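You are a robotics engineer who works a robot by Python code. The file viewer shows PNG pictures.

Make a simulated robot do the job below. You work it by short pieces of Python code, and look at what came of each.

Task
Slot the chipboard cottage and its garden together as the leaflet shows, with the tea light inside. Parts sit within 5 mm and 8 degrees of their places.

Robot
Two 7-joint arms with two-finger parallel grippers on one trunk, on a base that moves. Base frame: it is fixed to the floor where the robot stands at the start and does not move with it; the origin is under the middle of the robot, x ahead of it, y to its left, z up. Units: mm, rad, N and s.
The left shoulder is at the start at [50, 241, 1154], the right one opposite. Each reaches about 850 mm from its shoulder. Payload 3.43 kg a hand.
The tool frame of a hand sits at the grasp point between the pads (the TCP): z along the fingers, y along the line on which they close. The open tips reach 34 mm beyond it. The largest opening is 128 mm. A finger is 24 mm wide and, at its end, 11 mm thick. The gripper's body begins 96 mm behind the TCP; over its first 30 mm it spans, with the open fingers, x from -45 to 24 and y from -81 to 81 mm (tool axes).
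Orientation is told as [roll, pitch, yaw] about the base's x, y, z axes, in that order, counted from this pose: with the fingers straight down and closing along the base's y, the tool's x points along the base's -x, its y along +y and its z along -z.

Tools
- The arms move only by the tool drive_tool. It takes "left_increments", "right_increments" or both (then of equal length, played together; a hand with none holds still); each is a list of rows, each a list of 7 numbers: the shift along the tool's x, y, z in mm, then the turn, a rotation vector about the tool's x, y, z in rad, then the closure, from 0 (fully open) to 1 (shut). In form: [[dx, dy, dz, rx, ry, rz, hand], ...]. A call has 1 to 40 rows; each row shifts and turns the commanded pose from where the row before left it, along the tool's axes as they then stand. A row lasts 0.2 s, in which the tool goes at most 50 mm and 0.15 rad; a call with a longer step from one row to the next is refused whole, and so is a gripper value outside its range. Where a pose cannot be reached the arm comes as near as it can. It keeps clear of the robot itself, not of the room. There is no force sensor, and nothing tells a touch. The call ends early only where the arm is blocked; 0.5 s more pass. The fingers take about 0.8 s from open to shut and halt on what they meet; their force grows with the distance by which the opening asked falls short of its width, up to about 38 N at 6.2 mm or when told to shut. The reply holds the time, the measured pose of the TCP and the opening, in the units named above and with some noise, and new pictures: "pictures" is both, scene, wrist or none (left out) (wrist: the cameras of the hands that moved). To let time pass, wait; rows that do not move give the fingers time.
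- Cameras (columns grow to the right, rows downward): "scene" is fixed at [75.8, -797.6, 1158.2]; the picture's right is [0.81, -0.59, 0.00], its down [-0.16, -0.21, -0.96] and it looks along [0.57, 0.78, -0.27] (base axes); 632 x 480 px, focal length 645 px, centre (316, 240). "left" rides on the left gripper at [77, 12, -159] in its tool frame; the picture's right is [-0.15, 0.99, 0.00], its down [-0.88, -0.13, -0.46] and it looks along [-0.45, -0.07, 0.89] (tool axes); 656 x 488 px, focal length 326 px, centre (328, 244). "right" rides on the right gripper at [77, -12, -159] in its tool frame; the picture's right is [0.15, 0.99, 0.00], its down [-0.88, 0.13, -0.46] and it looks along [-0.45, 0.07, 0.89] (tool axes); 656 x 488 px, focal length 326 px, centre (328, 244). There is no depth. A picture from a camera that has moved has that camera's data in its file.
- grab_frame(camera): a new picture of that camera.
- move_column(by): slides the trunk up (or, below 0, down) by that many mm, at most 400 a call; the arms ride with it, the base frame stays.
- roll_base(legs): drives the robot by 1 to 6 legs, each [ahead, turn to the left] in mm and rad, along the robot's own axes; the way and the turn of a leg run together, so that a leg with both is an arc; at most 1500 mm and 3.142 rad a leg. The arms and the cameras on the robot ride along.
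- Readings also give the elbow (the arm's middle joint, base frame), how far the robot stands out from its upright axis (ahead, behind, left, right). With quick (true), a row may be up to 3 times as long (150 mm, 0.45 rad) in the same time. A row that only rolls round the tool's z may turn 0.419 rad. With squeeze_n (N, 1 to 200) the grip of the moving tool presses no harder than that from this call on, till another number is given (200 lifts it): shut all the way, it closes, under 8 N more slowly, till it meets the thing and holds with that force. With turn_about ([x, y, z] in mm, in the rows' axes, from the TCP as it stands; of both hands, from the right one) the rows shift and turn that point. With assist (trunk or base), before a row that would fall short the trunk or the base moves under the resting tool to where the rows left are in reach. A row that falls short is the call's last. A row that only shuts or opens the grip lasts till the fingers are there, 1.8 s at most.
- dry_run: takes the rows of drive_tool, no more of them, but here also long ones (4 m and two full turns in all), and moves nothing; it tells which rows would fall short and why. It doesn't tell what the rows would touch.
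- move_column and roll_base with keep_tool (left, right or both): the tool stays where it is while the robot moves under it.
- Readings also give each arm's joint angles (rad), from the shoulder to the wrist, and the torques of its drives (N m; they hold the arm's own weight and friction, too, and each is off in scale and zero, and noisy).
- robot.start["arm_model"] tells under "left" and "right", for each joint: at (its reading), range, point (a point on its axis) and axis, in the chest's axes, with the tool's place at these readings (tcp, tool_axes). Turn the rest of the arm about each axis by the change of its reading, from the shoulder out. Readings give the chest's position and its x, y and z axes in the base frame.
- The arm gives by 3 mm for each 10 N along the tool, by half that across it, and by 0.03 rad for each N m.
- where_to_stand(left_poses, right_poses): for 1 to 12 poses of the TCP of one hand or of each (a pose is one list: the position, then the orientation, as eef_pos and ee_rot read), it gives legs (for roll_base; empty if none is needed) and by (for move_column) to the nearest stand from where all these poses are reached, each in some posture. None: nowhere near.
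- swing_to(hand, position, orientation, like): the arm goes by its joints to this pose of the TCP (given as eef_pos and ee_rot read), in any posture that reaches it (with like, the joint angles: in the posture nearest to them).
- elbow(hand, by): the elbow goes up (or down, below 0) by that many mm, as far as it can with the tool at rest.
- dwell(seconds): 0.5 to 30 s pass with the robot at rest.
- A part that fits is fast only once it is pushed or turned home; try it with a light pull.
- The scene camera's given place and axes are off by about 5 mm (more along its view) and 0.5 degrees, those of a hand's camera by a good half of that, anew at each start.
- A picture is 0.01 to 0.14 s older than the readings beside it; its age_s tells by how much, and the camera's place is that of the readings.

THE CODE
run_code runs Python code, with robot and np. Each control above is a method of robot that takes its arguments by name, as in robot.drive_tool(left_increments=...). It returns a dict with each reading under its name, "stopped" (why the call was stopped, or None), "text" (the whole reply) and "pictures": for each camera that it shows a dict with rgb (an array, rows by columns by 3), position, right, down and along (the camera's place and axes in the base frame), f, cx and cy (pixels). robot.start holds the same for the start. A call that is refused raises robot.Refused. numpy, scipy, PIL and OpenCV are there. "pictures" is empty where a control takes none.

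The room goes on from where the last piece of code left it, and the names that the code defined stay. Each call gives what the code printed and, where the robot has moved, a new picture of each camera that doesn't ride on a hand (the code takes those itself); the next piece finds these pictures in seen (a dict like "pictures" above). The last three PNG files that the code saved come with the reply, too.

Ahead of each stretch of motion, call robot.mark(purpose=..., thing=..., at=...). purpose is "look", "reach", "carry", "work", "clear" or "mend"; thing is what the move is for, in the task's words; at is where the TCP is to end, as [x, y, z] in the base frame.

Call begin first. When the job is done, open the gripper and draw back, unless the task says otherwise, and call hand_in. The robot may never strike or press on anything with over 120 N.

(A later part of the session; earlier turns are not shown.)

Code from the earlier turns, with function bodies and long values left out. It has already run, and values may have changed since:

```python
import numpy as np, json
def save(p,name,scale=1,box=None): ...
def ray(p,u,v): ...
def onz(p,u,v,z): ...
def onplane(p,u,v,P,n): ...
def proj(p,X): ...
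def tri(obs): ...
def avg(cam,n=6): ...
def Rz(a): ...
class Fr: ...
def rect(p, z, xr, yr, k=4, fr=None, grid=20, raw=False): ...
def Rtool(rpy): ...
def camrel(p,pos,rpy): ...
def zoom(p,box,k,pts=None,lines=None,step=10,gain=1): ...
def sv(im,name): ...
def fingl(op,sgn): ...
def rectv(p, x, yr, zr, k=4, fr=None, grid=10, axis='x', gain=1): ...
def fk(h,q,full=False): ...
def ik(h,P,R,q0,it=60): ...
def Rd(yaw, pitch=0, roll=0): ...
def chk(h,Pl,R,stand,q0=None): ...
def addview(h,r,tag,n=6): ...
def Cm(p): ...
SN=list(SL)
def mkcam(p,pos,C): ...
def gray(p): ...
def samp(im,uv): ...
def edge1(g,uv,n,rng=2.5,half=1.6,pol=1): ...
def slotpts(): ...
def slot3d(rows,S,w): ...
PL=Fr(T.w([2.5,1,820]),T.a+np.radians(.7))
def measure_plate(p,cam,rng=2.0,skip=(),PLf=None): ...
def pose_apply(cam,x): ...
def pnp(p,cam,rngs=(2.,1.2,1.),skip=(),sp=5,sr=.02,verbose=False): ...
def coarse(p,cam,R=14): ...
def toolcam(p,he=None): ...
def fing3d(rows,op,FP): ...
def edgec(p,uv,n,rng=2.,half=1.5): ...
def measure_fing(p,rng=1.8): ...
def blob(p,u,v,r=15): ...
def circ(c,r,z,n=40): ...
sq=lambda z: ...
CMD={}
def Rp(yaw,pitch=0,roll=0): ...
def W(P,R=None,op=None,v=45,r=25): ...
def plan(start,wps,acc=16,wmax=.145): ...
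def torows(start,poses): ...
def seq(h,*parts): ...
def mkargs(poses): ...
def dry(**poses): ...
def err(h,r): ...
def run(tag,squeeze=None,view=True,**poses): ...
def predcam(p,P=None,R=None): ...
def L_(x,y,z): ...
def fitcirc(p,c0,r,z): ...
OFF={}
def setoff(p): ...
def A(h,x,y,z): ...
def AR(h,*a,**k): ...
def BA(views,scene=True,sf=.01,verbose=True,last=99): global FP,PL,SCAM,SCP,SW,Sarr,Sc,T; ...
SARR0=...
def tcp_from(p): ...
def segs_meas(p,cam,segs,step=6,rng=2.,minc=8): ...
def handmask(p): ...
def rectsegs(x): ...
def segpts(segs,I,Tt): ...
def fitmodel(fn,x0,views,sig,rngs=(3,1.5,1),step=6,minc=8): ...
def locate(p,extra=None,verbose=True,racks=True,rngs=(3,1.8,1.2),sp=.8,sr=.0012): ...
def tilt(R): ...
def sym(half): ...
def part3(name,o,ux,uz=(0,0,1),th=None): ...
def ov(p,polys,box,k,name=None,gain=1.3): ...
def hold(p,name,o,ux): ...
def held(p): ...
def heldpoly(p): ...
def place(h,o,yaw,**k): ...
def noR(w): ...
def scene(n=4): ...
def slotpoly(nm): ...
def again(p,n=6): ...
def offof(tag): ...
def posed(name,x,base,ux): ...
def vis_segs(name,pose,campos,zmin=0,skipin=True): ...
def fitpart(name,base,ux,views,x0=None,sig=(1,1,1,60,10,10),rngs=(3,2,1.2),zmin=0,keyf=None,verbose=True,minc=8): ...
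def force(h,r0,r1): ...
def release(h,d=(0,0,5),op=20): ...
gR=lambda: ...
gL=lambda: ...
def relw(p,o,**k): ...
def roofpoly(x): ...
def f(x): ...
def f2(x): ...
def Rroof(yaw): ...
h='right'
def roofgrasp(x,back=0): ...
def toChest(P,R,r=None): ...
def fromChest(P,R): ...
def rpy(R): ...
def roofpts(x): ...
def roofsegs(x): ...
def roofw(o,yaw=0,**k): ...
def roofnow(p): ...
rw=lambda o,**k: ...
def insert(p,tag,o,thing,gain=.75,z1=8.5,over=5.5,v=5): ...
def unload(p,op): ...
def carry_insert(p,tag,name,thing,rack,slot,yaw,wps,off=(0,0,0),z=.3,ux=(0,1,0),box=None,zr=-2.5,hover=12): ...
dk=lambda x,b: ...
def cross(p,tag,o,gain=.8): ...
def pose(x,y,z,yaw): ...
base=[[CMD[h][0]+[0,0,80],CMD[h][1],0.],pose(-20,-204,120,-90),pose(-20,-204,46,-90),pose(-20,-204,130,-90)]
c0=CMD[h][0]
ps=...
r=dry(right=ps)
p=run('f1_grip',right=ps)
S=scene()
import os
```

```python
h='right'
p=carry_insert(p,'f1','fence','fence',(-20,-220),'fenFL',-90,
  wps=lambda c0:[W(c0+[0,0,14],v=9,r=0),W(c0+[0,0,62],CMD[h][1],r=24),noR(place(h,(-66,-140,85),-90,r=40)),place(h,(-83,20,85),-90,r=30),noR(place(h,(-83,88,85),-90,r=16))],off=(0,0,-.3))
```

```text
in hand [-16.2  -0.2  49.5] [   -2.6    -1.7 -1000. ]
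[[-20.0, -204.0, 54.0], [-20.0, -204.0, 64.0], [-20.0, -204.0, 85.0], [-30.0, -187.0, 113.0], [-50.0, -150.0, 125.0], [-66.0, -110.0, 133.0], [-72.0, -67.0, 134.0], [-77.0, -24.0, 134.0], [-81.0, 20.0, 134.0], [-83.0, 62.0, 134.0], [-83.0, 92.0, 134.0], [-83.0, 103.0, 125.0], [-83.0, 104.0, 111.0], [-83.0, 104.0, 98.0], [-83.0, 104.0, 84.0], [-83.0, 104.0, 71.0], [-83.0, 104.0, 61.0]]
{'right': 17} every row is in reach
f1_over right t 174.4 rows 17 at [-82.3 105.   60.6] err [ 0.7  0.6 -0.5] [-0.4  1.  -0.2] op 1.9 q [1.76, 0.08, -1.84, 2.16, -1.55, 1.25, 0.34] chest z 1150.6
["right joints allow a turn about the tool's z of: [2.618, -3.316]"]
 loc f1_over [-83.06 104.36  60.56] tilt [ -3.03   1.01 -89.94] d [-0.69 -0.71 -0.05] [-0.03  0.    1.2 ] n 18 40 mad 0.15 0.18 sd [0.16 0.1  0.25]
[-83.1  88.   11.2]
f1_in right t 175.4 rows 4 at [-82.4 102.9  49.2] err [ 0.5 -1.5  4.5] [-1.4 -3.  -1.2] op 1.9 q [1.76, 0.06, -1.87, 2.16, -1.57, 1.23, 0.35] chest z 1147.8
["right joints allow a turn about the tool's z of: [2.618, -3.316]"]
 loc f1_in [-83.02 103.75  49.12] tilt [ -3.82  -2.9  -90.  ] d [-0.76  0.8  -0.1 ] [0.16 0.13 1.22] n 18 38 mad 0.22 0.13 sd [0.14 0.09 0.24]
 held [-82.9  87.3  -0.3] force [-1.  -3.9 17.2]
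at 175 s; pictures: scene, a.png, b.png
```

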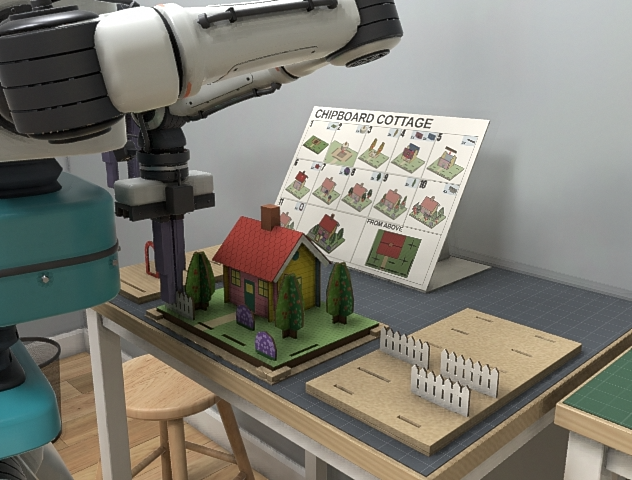

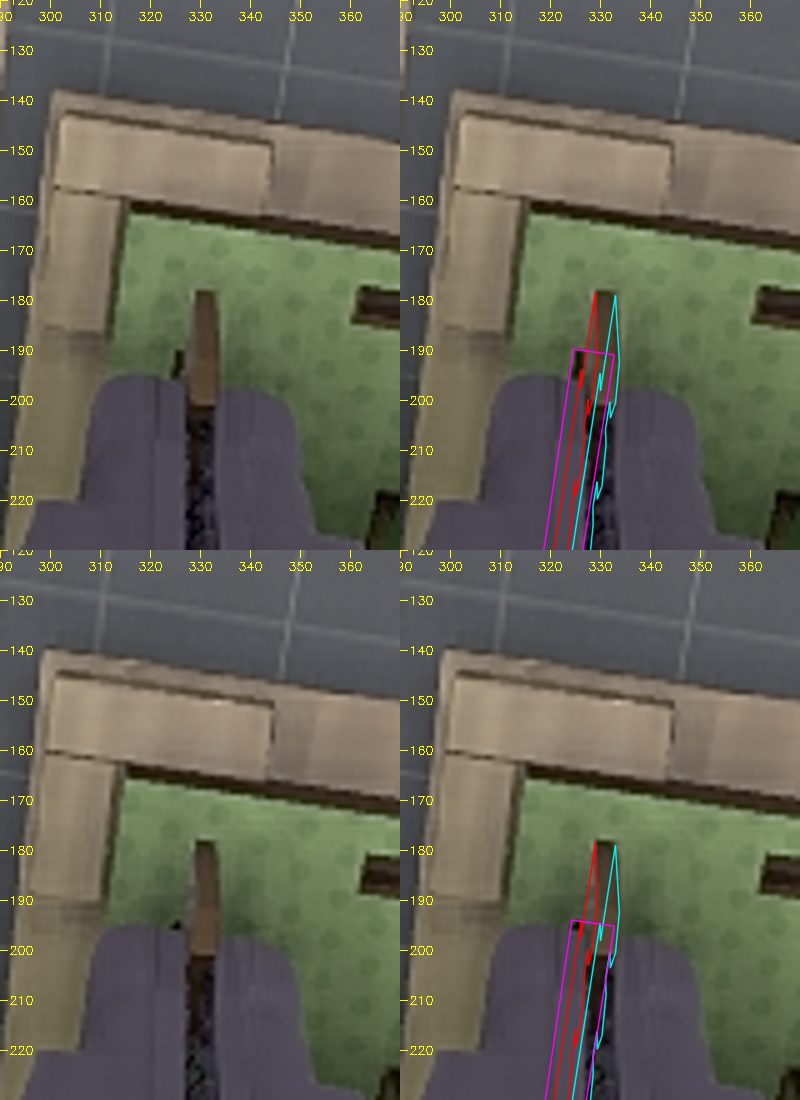

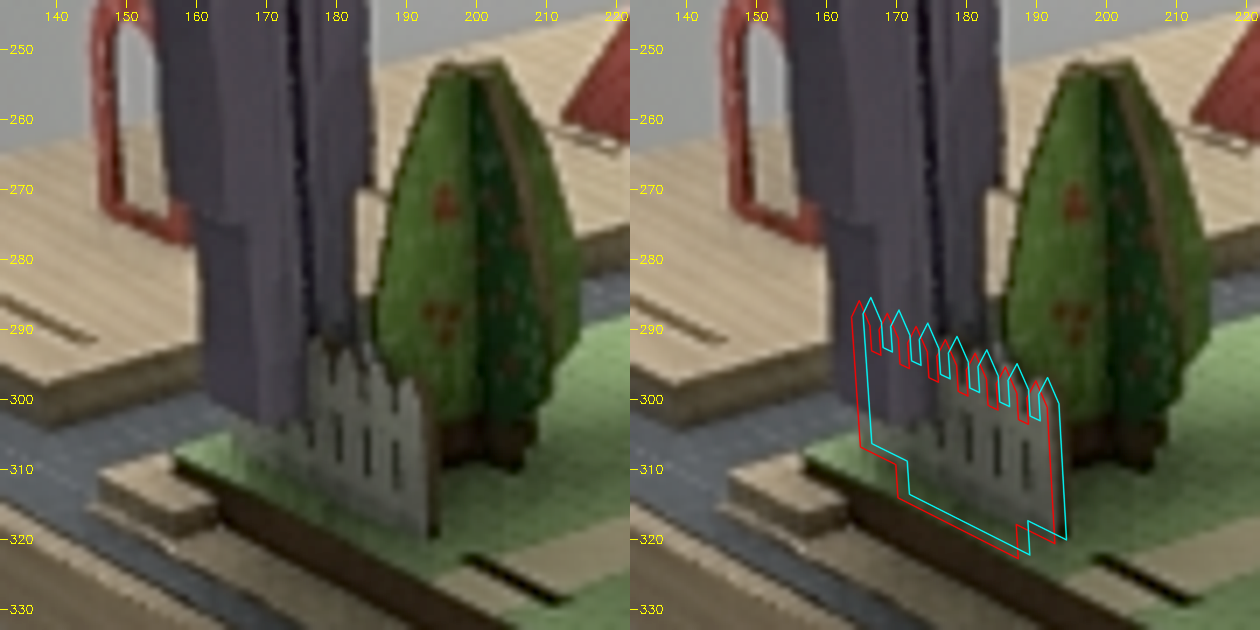

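```python
unload(p,14)
c0=CMD[h][0]; OFF[h]=(Rz(PL.a)@np.array([-.3,-.3,-.5]),np.eye(3))
robot.mark(purpose='reach',thing='fence',at=L_(35,-212,46).tolist())
ps=seq(h,[W(c0+[0,0,24],CMD[h][1],v=13,r=0),W(c0+[0,0,86],op=14,v=24,r=16),W(A(h,-72,-50,135),op=20,r=40),W(A(h,0,-175,133),op=26,r=35),W(A(h,35,-212,102),Rp(-90),28,r=22),W(A(h,35,-212,63),None,26,v=22,r=0),W(A(h,35,-212,46),None,24,v=12)],0)
print([np.round(PL.l(x[0])).tolist() for x in ps]); r=dry(right=ps)
if 'every row' in r['text']:
    p=run('f2_grip',right=ps); locate(p); S=scene()
    sv(zoom(S,(140,200,500,440),3),'a.png'); ov(p,part3('fence',(35,-220,-2.5),(0,1,0)),(290,150,370,230),6,'b.png')
```

```text
f1_in_rel right t 176.3 rows 2 at [-82.6 103.3  48. ] err [ 0.4 -0.6 -0.9] [-0.4 -3.  -1.2] op 13.8 q [1.76, 0.07, -1.88, 2.16, -1.57, 1.23, 0.35] chest z 1147.5
["right joints allow a turn about the tool's z of: [2.618, -3.316]"]
[[-83.0, 104.0, 60.0], [-83.0, 104.0, 72.0], [-83.0, 104.0, 91.0], [-83.0, 104.0, 115.0], [-82.0, 94.0, 134.0], [-80.0, 59.0, 135.0], [-77.0, 15.0, 135.0], [-73.0, -28.0, 135.0], [-60.0, -70.0, 134.0], [-39.0, -108.0, 134.0], [-17.0, -146.0, 133.0], [7.0, -182.0, 125.0], [27.0, -205.0, 107.0], [34.0, -212.0, 87.0], [35.0, -212.0, 67.0], [35.0, -212.0, 54.0], [35.0, -212.0, 46.0], [35.0, -212.0, 46.0]]
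{'right': 18} every row is in reach
f2_grip right t 180.6 rows 18 at [  34.7 -211.5   46.9] err [0.  0.8 1.4] [-6.  -3.   2.8] op 1.9 q [1.69, 1.08, -1.9, 2.03, -1.63, 1.35, -0.77] chest z 1153.3
["right joints allow a turn about the tool's z of: [3.665, -2.094]"]
 loc f2_grip [  34.98 -211.33   47.32] tilt [ -5.5   -2.16 -89.84] d [0.23 0.17 0.4 ] [ 0.36  0.91 -0.06] n 18 92 mad 0.17 0.13 sd [0.17 0.06 0.11]
at 181 s; pictures: scene, a.png, b.png
```

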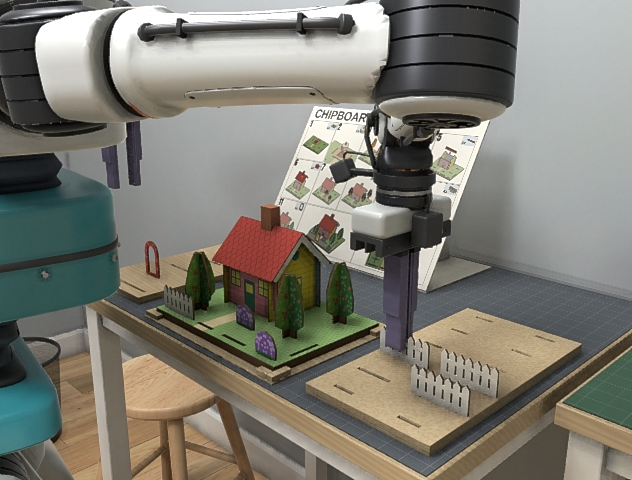

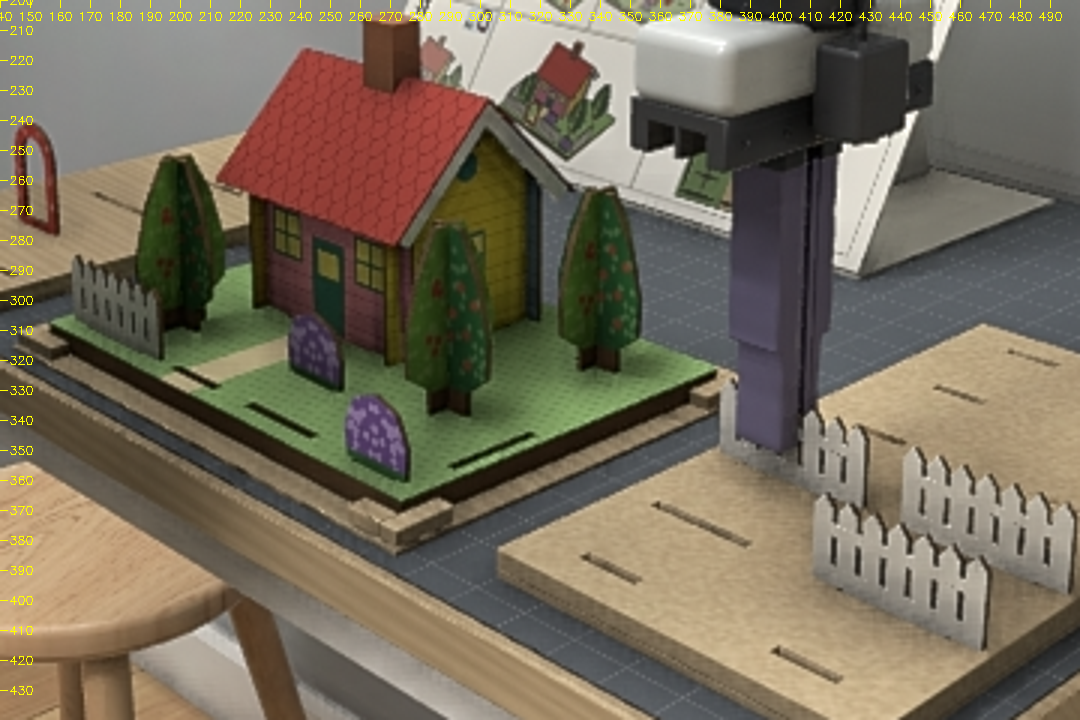

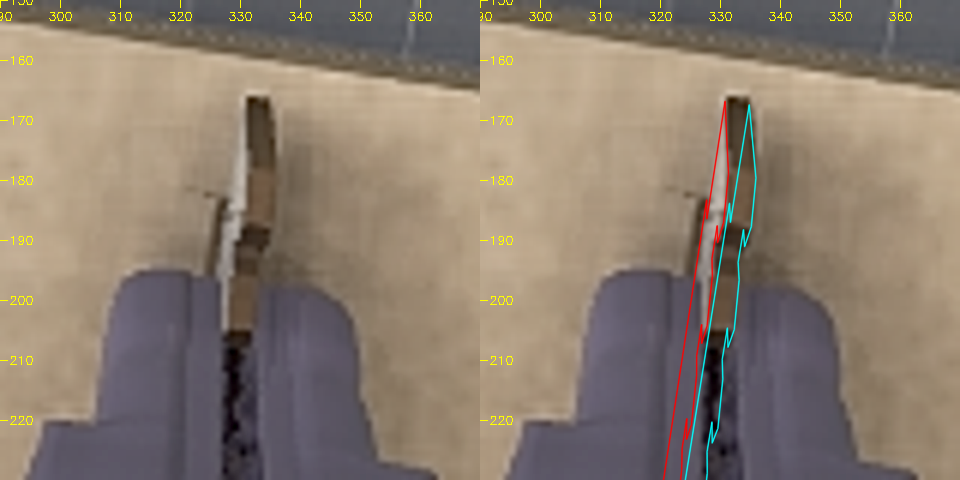

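```python
p=carry_insert(p,'f2','fence','fence',(35,-220),'fenL',-180,
  wps=lambda c0:[W(c0+[0,0,14],v=9,r=0),W(c0+[0,0,84],CMD[h][1],r=30),noR(place(h,(-45,-100,114),-130,r=40)),place(h,(-40,85,112),-180,r=20),noR(place(h,(-38,122,110),-180,r=16))],off=(0,0,-.3))
```

```text
in hand [-8.4 -0.1 49.9] [   -5.5     2.1 -1000. ]
[[35.0, -212.0, 54.0], [35.0, -212.0, 63.0], [35.0, -212.0, 85.0], [32.0, -208.0, 121.0], [21.0, -190.0, 136.0], [6.0, -167.0, 143.0], [-9.0, -143.0, 149.0], [-23.0, -119.0, 156.0], [-33.0, -93.0, 161.0], [-38.0, -66.0, 163.0], [-37.0, -37.0, 163.0], [-36.0, -9.0, 163.0], [-34.0, 20.0, 162.0], [-33.0, 49.0, 162.0], [-32.0, 78.0, 162.0], [-30.0, 106.0, 160.0], [-29.0, 120.0, 152.0], [-29.0, 122.0, 139.0], [-29.0, 122.0, 125.0], [-29.0, 122.0, 112.0], [-29.0, 122.0, 98.0], [-29.0, 122.0, 85.0], [-29.0, 122.0, 71.0], [-29.0, 122.0, 62.0]]
{'right': 24} every row is in reach
f2_over right t 185.9 rows 24 at [-28.9 123.1  62.7] err [0.4 1.1 1.2] [-3.  -0.5 -1.4] op 1.9 q [1.88, 0.01, -1.93, 1.96, -1.39, 1.13, 1.7] chest z 1148.0
["right joints allow a turn about the tool's z of: [1.396, -4.712]"]
 loc f2_over [-29.68 121.7   62.06] tilt [ -3.6    4.98 179.93] d [-0.58 -1.53 -0.66] [-0.59 -0.11  0.14] n 30 67 mad 0.11 0.11 sd [0.12 0.09 0.12]
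[-38.3 121.5  12.2]
f2_in right t 187.0 rows 4 at [-29.9 121.7  49.3] err [-0.8 -0.7  5.2] [-5.  -4.5 -2.4] op 1.9 q [1.86, 0.0, -1.96, 1.95, -1.42, 1.12, 1.72] chest z 1148.6
["right joints allow a turn about the tool's z of: [1.396, -4.712]"]
 loc f2_in [-29.65 121.96  49.88] tilt [ -4.47   0.93 179.9 ] d [0.22 0.32 0.57] [0.53 0.   0.66] n 29 61 mad 0.15 0.09 sd [0.11 0.08 0.12]
 held [-38.1 121.7   0. ] force [-1.7 -3.8 16.8]
at 187 s; pictures: scene, a.png, b.png
```

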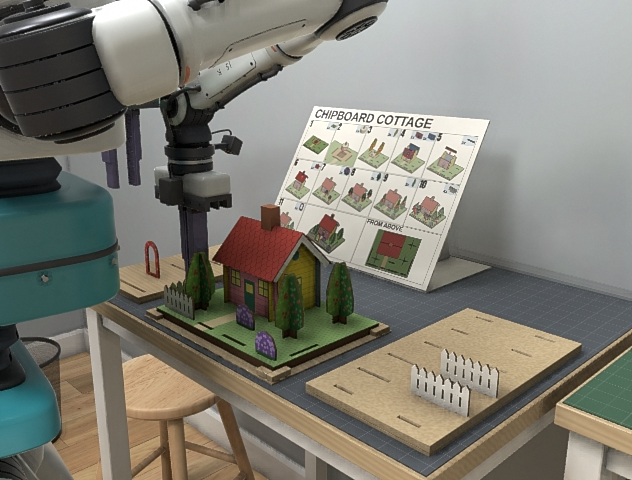

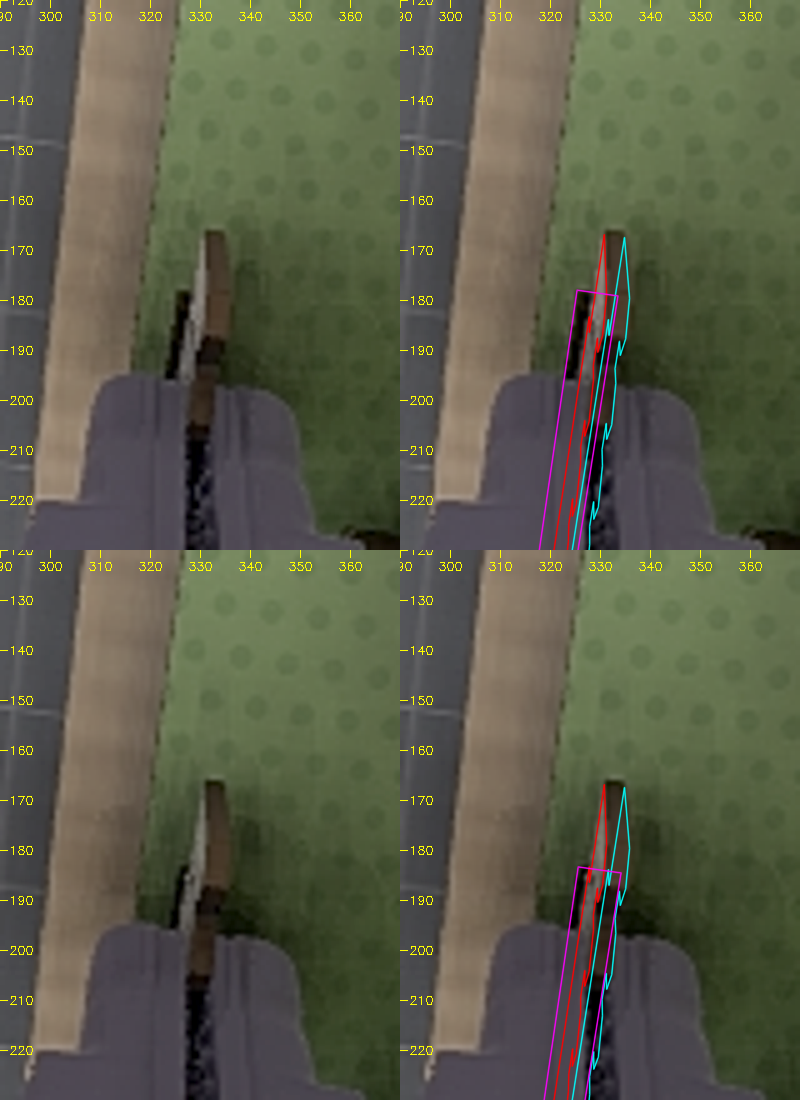

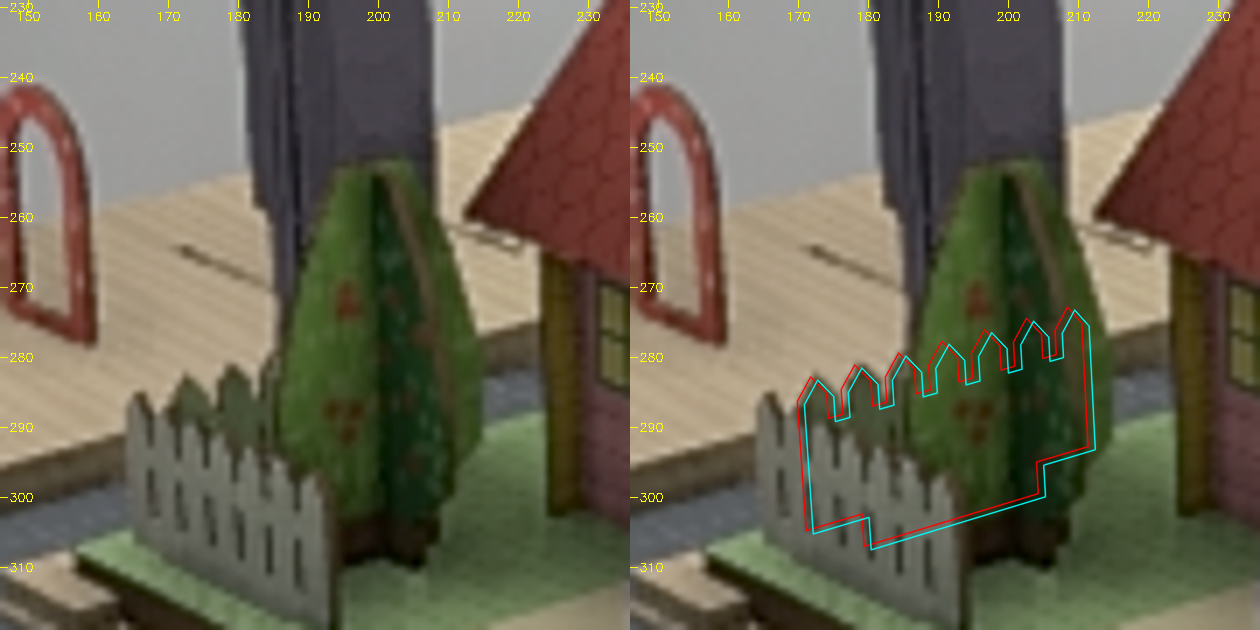

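```python
unload(p,14)
c0=CMD[h][0]; OFF[h]=(Rz(PL.a)@np.array([-.2,-.5,-.9]),np.eye(3))
robot.mark(purpose='reach',thing='fence',at=L_(-20,-310,46).tolist())
ps=seq(h,[W(c0+[0,0,24],CMD[h][1],v=13,r=0),W(c0+[0,0,94],CMD[h][1],op=14,v=24,r=18),W(A(h,-30,-130,142),op=24,r=40),W(A(h,-20,-310,108),Rp(-90),28,r=26),W(A(h,-20,-310,63),None,26,v=22,r=0),W(A(h,-20,-310,46),None,24,v=12)],0)
print([np.round(PL.l(x[0])).tolist() for x in ps]); r=dry(right=ps)
if 'every row' in r['text']:
    p=run('f3_grip',right=ps); locate(p); S=scene()
    sv(zoom(S,(140,200,500,440),3),'a.png'); ov(p,part3('fence',(-20,-310,-2.5),(0,1,0)),(290,150,370,230),6,'b.png')
```

```text
f2_in_rel right t 187.9 rows 2 at [-29.  121.2  49.3] err [ 0.3 -0.7 -0.4] [-3.  -3.5 -2.4] op 14.0 q [1.86, 0.0, -1.96, 1.95, -1.42, 1.12, 1.72] chest z 1148.8
["right joints allow a turn about the tool's z of: [1.396, -4.712]"]
[[-29.0, 122.0, 60.0], [-29.0, 122.0, 73.0], [-29.0, 122.0, 91.0], [-29.0, 122.0, 114.0], [-29.0, 119.0, 136.0], [-29.0, 100.0, 143.0], [-30.0, 63.0, 143.0], [-30.0, 24.0, 143.0], [-30.0, -14.0, 142.0], [-30.0, -53.0, 142.0], [-30.0, -91.0, 141.0], [-30.0, -130.0, 139.0], [-28.0, -168.0, 134.0], [-26.0, -206.0, 127.0], [-24.0, -244.0, 120.0], [-22.0, -281.0, 113.0], [-21.0, -303.0, 104.0], [-20.0, -310.0, 86.0], [-20.0, -311.0, 66.0], [-20.0, -311.0, 54.0], [-20.0, -311.0, 45.0], [-20.0, -311.0, 45.0]]
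{'right': 22} every row is in reach
f3_grip right t 193.0 rows 22 at [ -20.1 -312.2   46.4] err [ 0.1 -1.7  1.3] [-6.   0.  -3.2] op 1.7 q [1.74, 1.43, -1.94, 2.07, -1.65, 1.39, -1.07] chest z 1149.5
["right joints allow a turn about the tool's z of: [4.014, -1.92]"]
 loc f3_grip [ -19.75 -311.56   45.89] tilt [ -5.92   0.44 -90.15] d [ 0.25  0.69 -0.53] [0.01 0.43 0.55] n 0 77 mad None 0.04 sd [0.11 0.13 0.18]
at 193 s; pictures: scene, a.png, b.png
```

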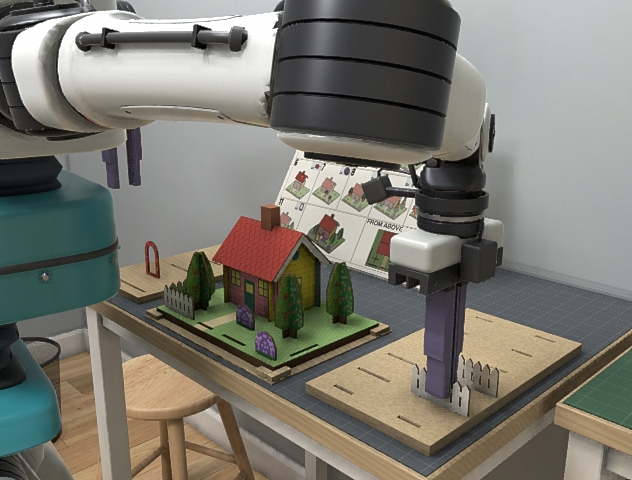

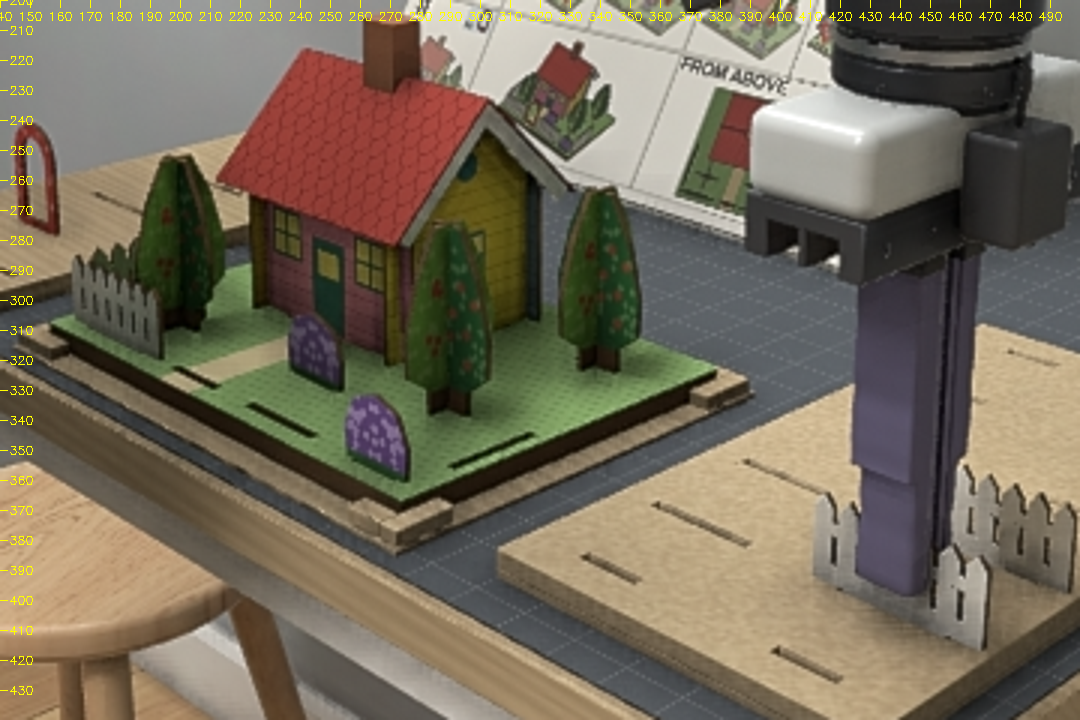

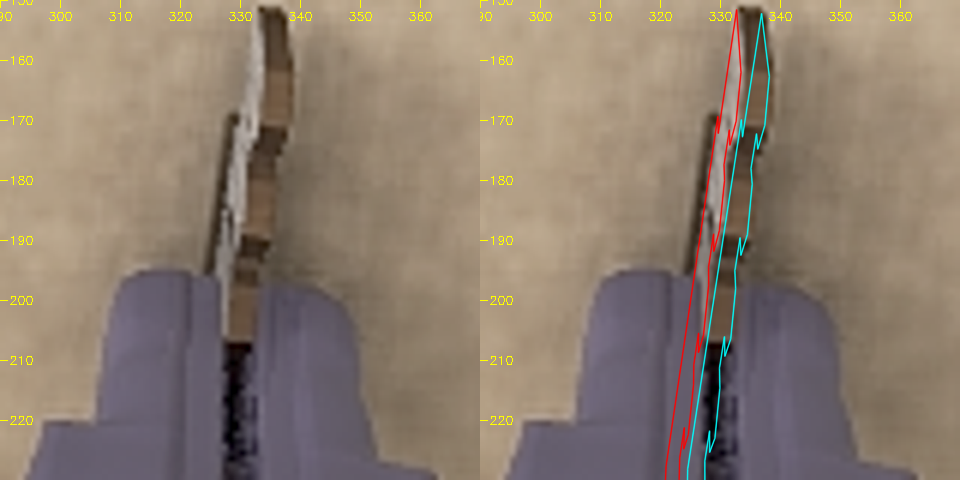

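```python
p=carry_insert(p,'f3','fence','fence',(-20,-310),'fenFR',-90,
  wps=lambda c0:[W(c0+[0,0,14],v=9,r=0),W(c0+[0,0,52],CMD[h][1],r=22),noR(place(h,(-77,-140,68),-90,r=35)),place(h,(-83,-38,66),-90,r=16)],off=(0,-.4,-.3))
```

```text
in hand [ 1.9 -0.2 48.4] [   -5.9    -0.4 -1000. ]
[[-20.0, -311.0, 54.0], [-20.0, -311.0, 64.0], [-21.0, -309.0, 87.0], [-31.0, -277.0, 101.0], [-46.0, -235.0, 106.0], [-60.0, -193.0, 110.0], [-73.0, -150.0, 115.0], [-79.0, -105.0, 115.0], [-81.0, -67.0, 115.0], [-83.0, -45.0, 111.0], [-83.0, -40.0, 98.0], [-83.0, -40.0, 84.0], [-83.0, -40.0, 70.0], [-83.0, -40.0, 60.0]]
{'right': 14} every row is in reach
f3_over right t 196.3 rows 14 at [-84.1 -38.9  59.2] err [-1.1  1.1 -0.9] [-0.1  0.  -3.2] op 1.7 q [1.79, 0.63, -1.95, 2.46, -1.65, 1.28, 0.1] chest z 1149.2
["right joints allow a turn about the tool's z of: [2.967, -2.967]"]
 loc f3_over [-83.98 -38.62  58.9 ] tilt [ -6.     0.01 -90.18] d [ 0.06  0.29 -0.32] [ 0.   -0.01 -0.02] n 15 0 mad 0.15 None sd [0.12 0.13 0.72]
[-84.  -37.1  10.5]
f3_in right t 197.4 rows 4 at [-82.2 -41.1  48. ] err [ 0.1 -0.4  3.6] [-0.1 -1.  -1.2] op 1.7 q [1.76, 0.63, -1.98, 2.45, -1.7, 1.27, 0.1] chest z 1150.3
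["right joints allow a turn about the tool's z of: [2.967, -3.142]"]
 loc f3_in [-83.06 -40.13  47.64] tilt [ -5.93  -0.9  -90.07] d [-1.01  0.82 -0.37] [ 0.06  0.11 -0.05] n 16 0 mad 0.16 None sd [0.11 0.12 0.7 ]
 held [-83.  -38.6  -0.7] force [-1.5 -0.1 13.3]
at 197 s; pictures: scene, a.png, b.png
```

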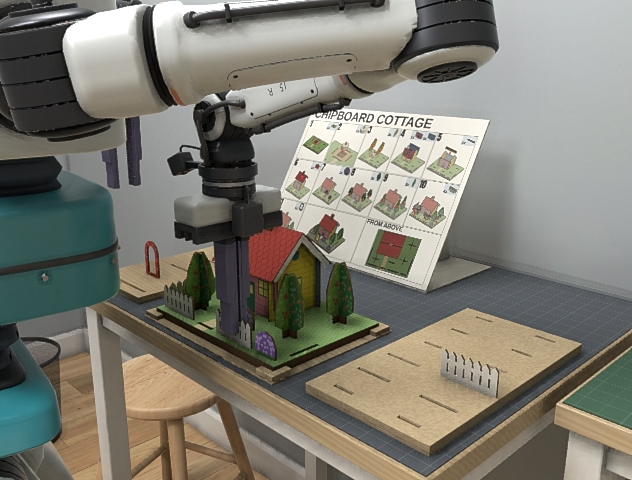

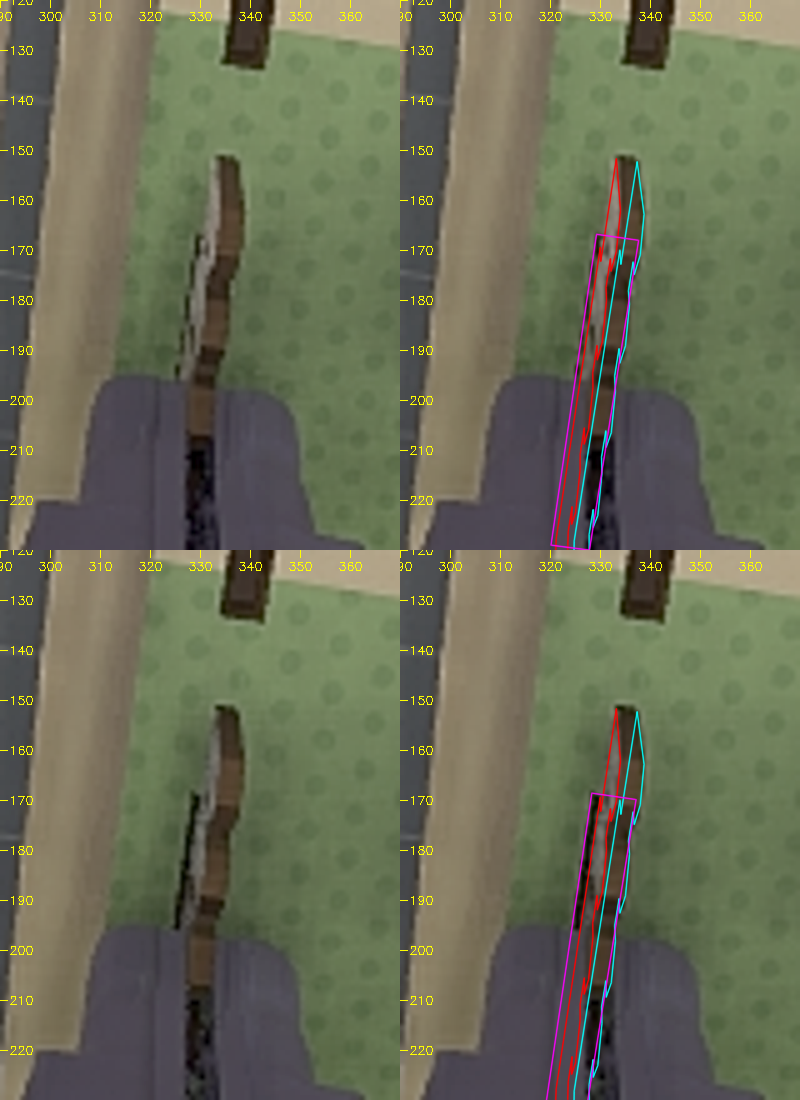

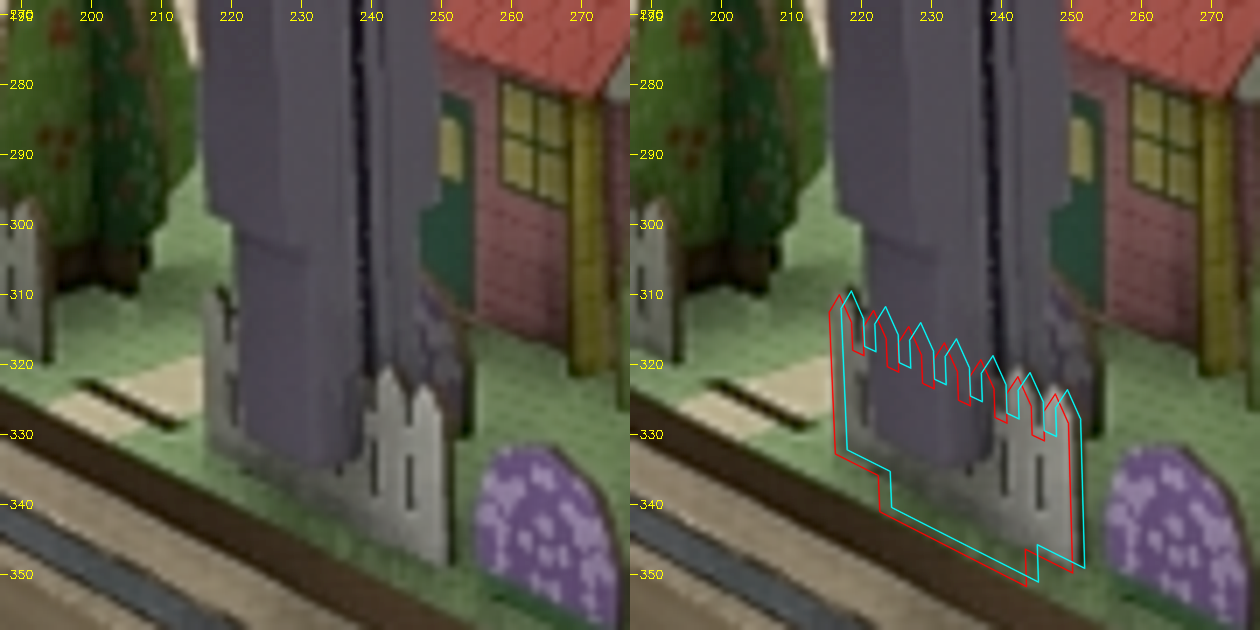

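```python
unload(p,16)
c0=CMD[h][0]; OFF[h]=(Rz(PL.a)@np.array([-.2,.3,-.7]),np.eye(3))
robot.mark(purpose='reach',thing='fence',at=L_(35,-316,46).tolist())
ps=seq(h,[W(c0+[0,0,22],CMD[h][1],v=13,r=0),W(c0+[0,0,56],op=16,v=24,r=20),W(A(h,-76,-140,108),op=20,r=35),W(A(h,35,-316,102),Rp(-90),28,r=24),W(A(h,35,-316,63),None,26,v=22,r=0),W(A(h,35,-316,46),None,24,v=12)],0)
print([np.round(PL.l(x[0])).tolist() for x in ps]); r=dry(right=ps)
if 'every row' in r['text']:
    p=run('f4_grip',right=ps); locate(p); S=scene()
    sv(zoom(S,(140,200,500,440),3),'a.png'); ov(p,part3('fence',(35,-310,-2.5),(0,1,0)),(290,140,370,220),6,'b.png')
```

```text
f3_in_rel right t 198.3 rows 2 at [-82.4 -40.1  47.3] err [ 0.   0.5 -0.1] [-0.1  1.  -1.2] op 15.7 q [1.76, 0.63, -1.98, 2.45, -1.7, 1.27, 0.1] chest z 1149.8
["right joints allow a turn about the tool's z of: [2.967, -3.142]"]
[[-82.0, -41.0, 58.0], [-82.0, -41.0, 70.0], [-82.0, -41.0, 89.0], [-81.0, -56.0, 104.0], [-79.0, -92.0, 105.0], [-74.0, -134.0, 107.0], [-56.0, -172.0, 106.0], [-34.0, -207.0, 105.0], [-11.0, -243.0, 104.0], [11.0, -278.0, 103.0], [28.0, -306.0, 101.0], [35.0, -316.0, 85.0], [35.0, -316.0, 65.0], [35.0, -316.0, 54.0], [35.0, -316.0, 45.0], [35.0, -316.0, 45.0]]
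{'right': 16} every row is in reach
f4_grip right t 202.4 rows 16 at [  34.7 -316.8   45.9] err [-0.1 -1.1  0.6] [-4.  -1.  -1.2] op 2.0 q [1.82, 1.25, -2.04, 1.87, -1.57, 1.33, -1.12] chest z 1147.7
["right joints allow a turn about the tool's z of: [4.014, -1.745]"]
 loc f4_grip [  34.83 -316.48   45.53] tilt [ -3.83  -0.69 -90.01] d [ 0.07  0.3  -0.39] [0.12 0.33 0.96] n 0 82 mad None 0.08 sd [0.16 0.13 0.12]
at 202 s; pictures: scene, a.png, b.png
```

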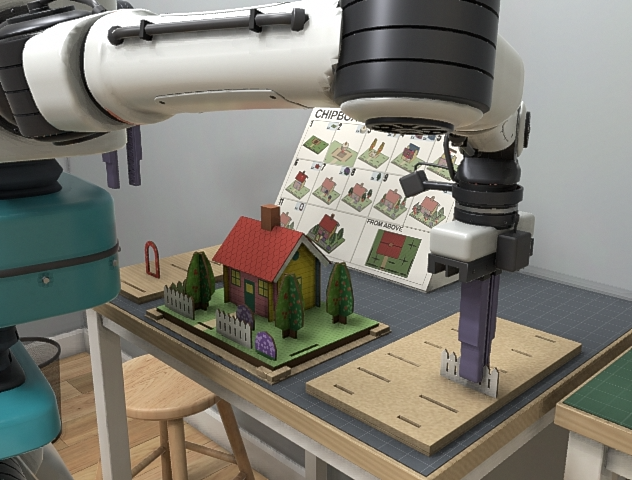

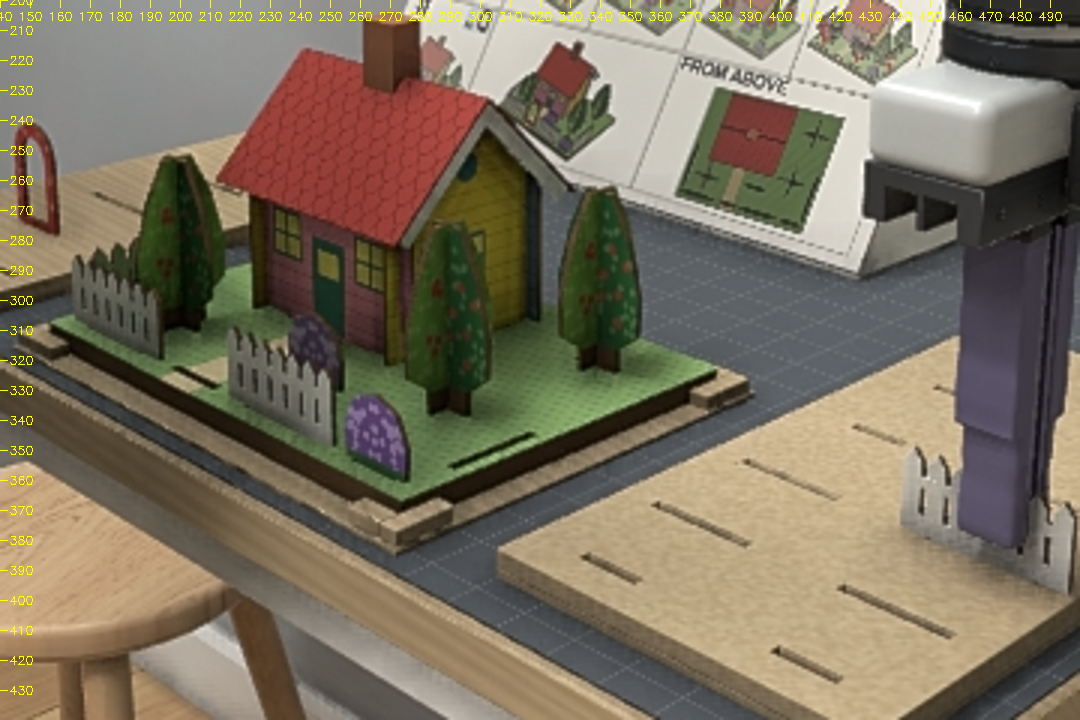

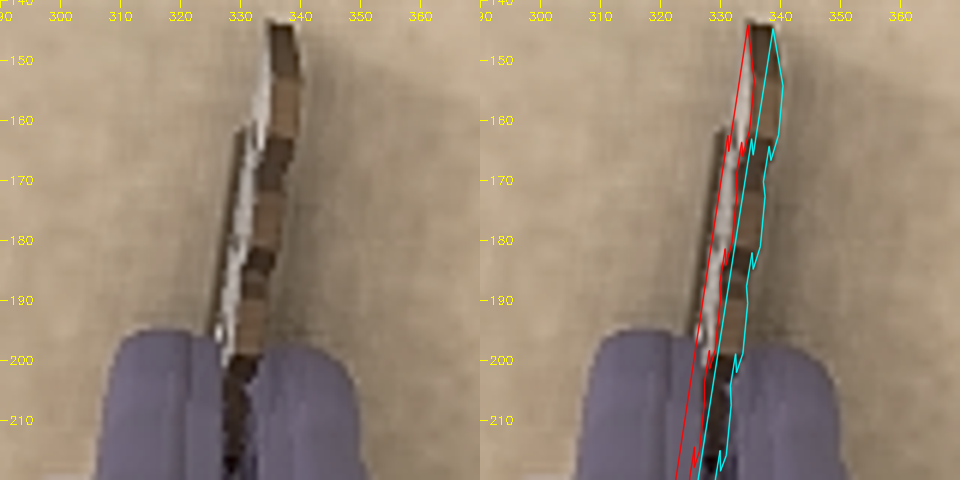

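```python
p=carry_insert(p,'f4','fence','fence',(35,-310),'fenR',-180,
  wps=lambda c0:[W(c0+[0,0,14],v=9,r=0),W(c0+[0,0,40],CMD[h][1],r=16),place(h,(-34,-142,50),-180,r=12),noR(place(h,(-38,-122,44),-180,r=12))],off=(0,0,-.3))
```

```text
in hand [ 6.7  0.1 48. ] [   -3.8     0.7 -1000. ]
[[35.0, -316.0, 54.0], [35.0, -316.0, 63.0], [33.0, -312.0, 83.0], [29.0, -302.0, 86.0], [22.0, -287.0, 87.0], [15.0, -271.0, 88.0], [9.0, -256.0, 90.0], [2.0, -240.0, 91.0], [-5.0, -224.0, 92.0], [-11.0, -209.0, 93.0], [-18.0, -193.0, 94.0], [-25.0, -178.0, 95.0], [-32.0, -162.0, 96.0], [-38.0, -148.0, 97.0], [-43.0, -130.0, 94.0], [-44.0, -122.0, 83.0], [-44.0, -122.0, 69.0], [-44.0, -122.0, 60.0]]
{'right': 18} every row is in reach
f4_over right t 206.4 rows 18 at [ -44.  -122.2   61.2] err [ 0.5 -0.2  1.5] [3.  2.2 1.6] op 2.0 q [1.8, 0.96, -2.01, 2.37, -1.66, 1.3, 1.25] chest z 1156.5
["right joints allow a turn about the tool's z of: [1.745, -4.189]"]
 loc f4_over [ -44.51 -122.94   61.18] tilt [   2.41    5.84 -179.9 ] d [-0.4  -0.85 -0.04] [-0.55 -0.24  0.14] n 18 73 mad 0.06 0.1 sd [0.12 0.07 0.12]
[ -38.1 -122.8   13.1]
f4_in right t 207.6 rows 5 at [ -45.3 -122.    48. ] err [-0.9 -0.6  6.6] [-3.  -1.8  0.6] op 2.0 q [1.76, 0.94, -2.02, 2.36, -1.7, 1.29, 1.26] chest z 1157.2
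["right joints allow a turn about the tool's z of: [1.745, -4.189]"]
 loc f4_in [ -44.51 -121.84   48.4 ] tilt [  -1.75    1.74 -179.96] d [0.74 0.24 0.38] [ 1.27 -0.07  0.03] n 14 69 mad 0.02 0.13 sd [0.11 0.08 0.12]
 held [ -37.9 -121.9    0.4] force [-1.4 -4.3 17.1]
at 208 s; pictures: scene, a.png, b.png
```

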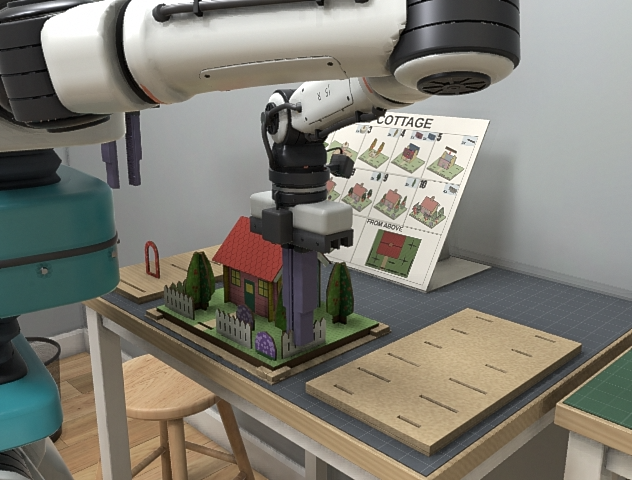

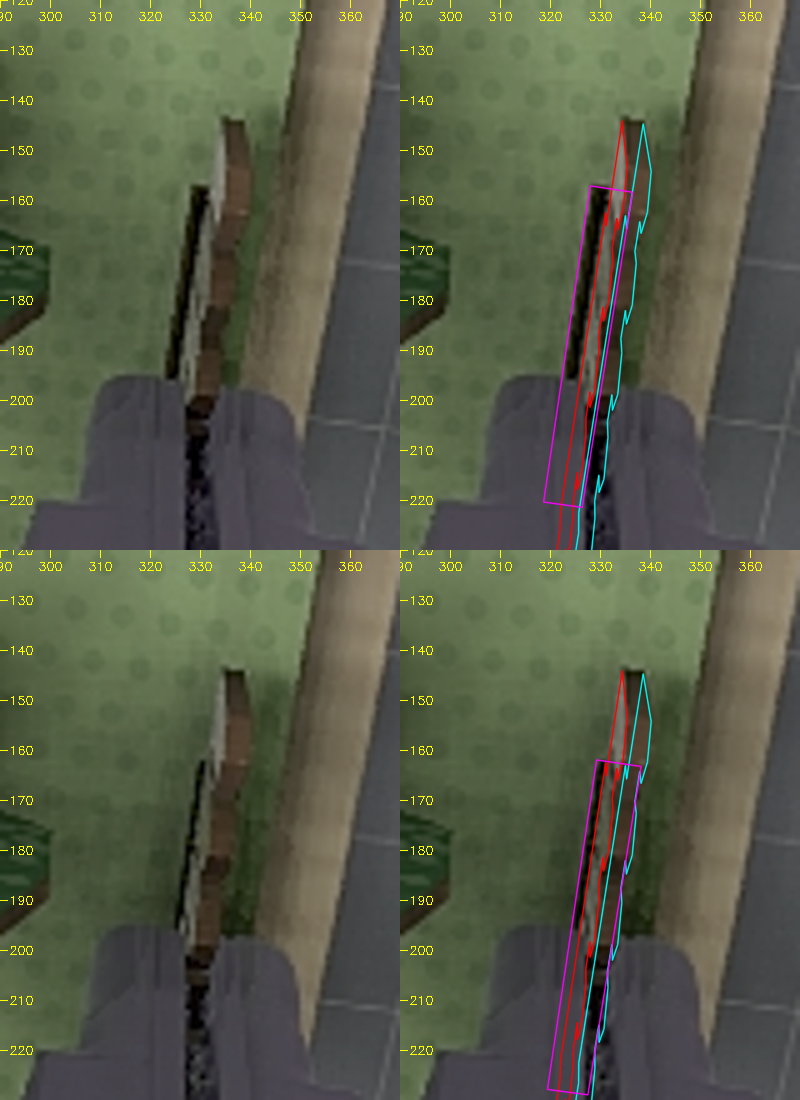

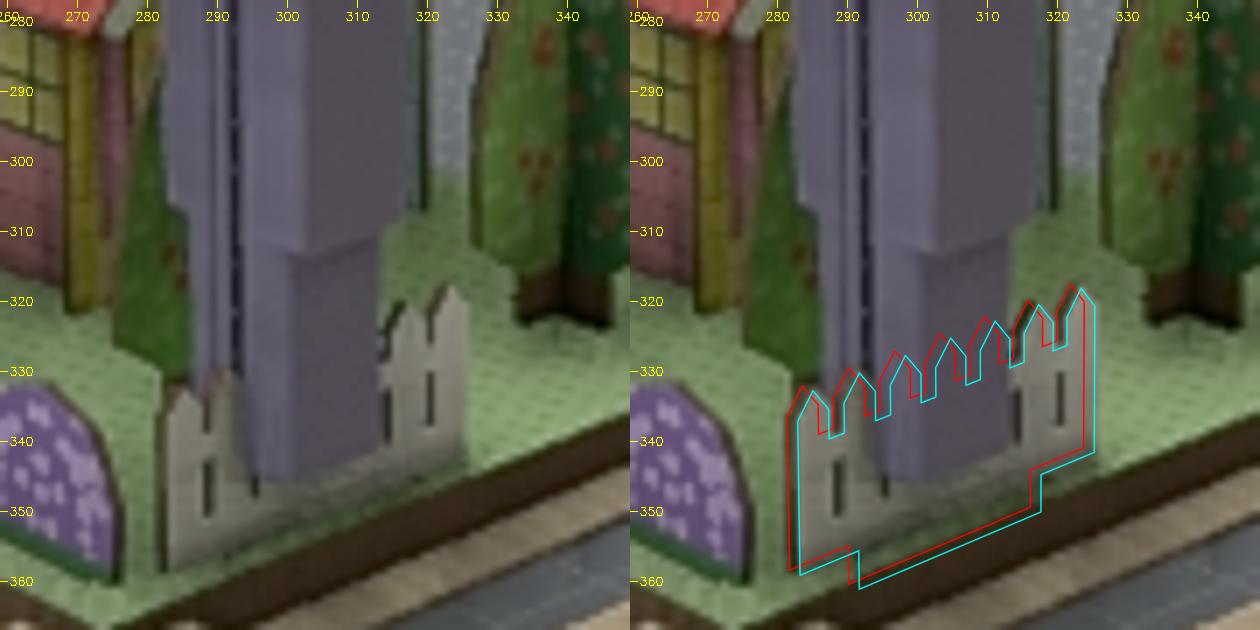

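```python
unload(p,14)
c0=CMD[h][0]
robot.mark(purpose='clear',thing='fence',at=L_(-10,-300,165).tolist())
ps=seq(h,[W(c0+[0,0,24],CMD[h][1],v=13,r=0),W(c0+Rz(PL.a)@[0,-6,60],op=14,v=24,r=22),W(A(h,-10,-300,165),Rp(-180),40)])
print([np.round(PL.l(x[0])).tolist() for x in ps]); r=dry(right=ps)
if 'every row' in r['text']:
    pR=run('r_clear',right=ps)
    h='left'; OFF[h]=(Rz(PL.a)@np.array([-.3,.3,0]),np.eye(3))
    S=scene(); sv(zoom(S,(130,200,490,440),3),'a.png')
    ov(S,part3('arch',(-20,265,-2.5),(0,1,0)),(125,230,180,290),9,'b.png')
    psL=seq(h,[W(A(h,-20,265,135),Rp(90),28,r=22),W(A(h,-20,265,93),None,26,v=22,r=0),W(A(h,-20,265,76),None,24,v=12)],0)
    print([np.round(PL.l(x[0])).tolist() for x in psL]); r=dry(left=psL)
```

```text
f4_in_rel right t 208.3 rows 2 at [ -46.2 -122.8   49.7] err [-1.6 -0.9  1.5] [-0.  -1.8 -0.4] op 13.9 q [1.76, 0.95, -2.02, 2.36, -1.7, 1.29, 1.25] chest z 1156.8
["right joints allow a turn about the tool's z of: [1.745, -4.189]"]
[[-45.0, -122.0, 58.0], [-45.0, -122.0, 70.0], [-45.0, -124.0, 86.0], [-44.0, -133.0, 106.0], [-38.0, -159.0, 117.0], [-31.0, -197.0, 128.0], [-23.0, -236.0, 140.0], [-16.0, -270.0, 149.0], [-12.0, -291.0, 156.0], [-10.0, -300.0, 158.0]]
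{'right': 10} every row is in reach
r_clear right t 210.8 rows 10 at [ -12.5 -300.2  160.2] err [-2.6 -0.6  2.2] [-2.   0.  -0.4] op 39.1 q [1.97, 1.39, -1.82, 2.06, -1.44, 1.66, 0.52] chest z 1156.9
["right joints allow a turn about the tool's z of: [2.443, -3.491]"]
[[-16.0, 340.0, 166.0], [-17.0, 319.0, 157.0], [-19.0, 289.0, 145.0], [-20.0, 269.0, 130.0], [-20.0, 265.0, 112.0], [-20.0, 265.0, 94.0], [-20.0, 265.0, 84.0], [-20.0, 265.0, 76.0], [-20.0, 265.0, 76.0]]
{'left': 9} every row is in reach
at 211 s; pictures: scene, a.png, b.png
```

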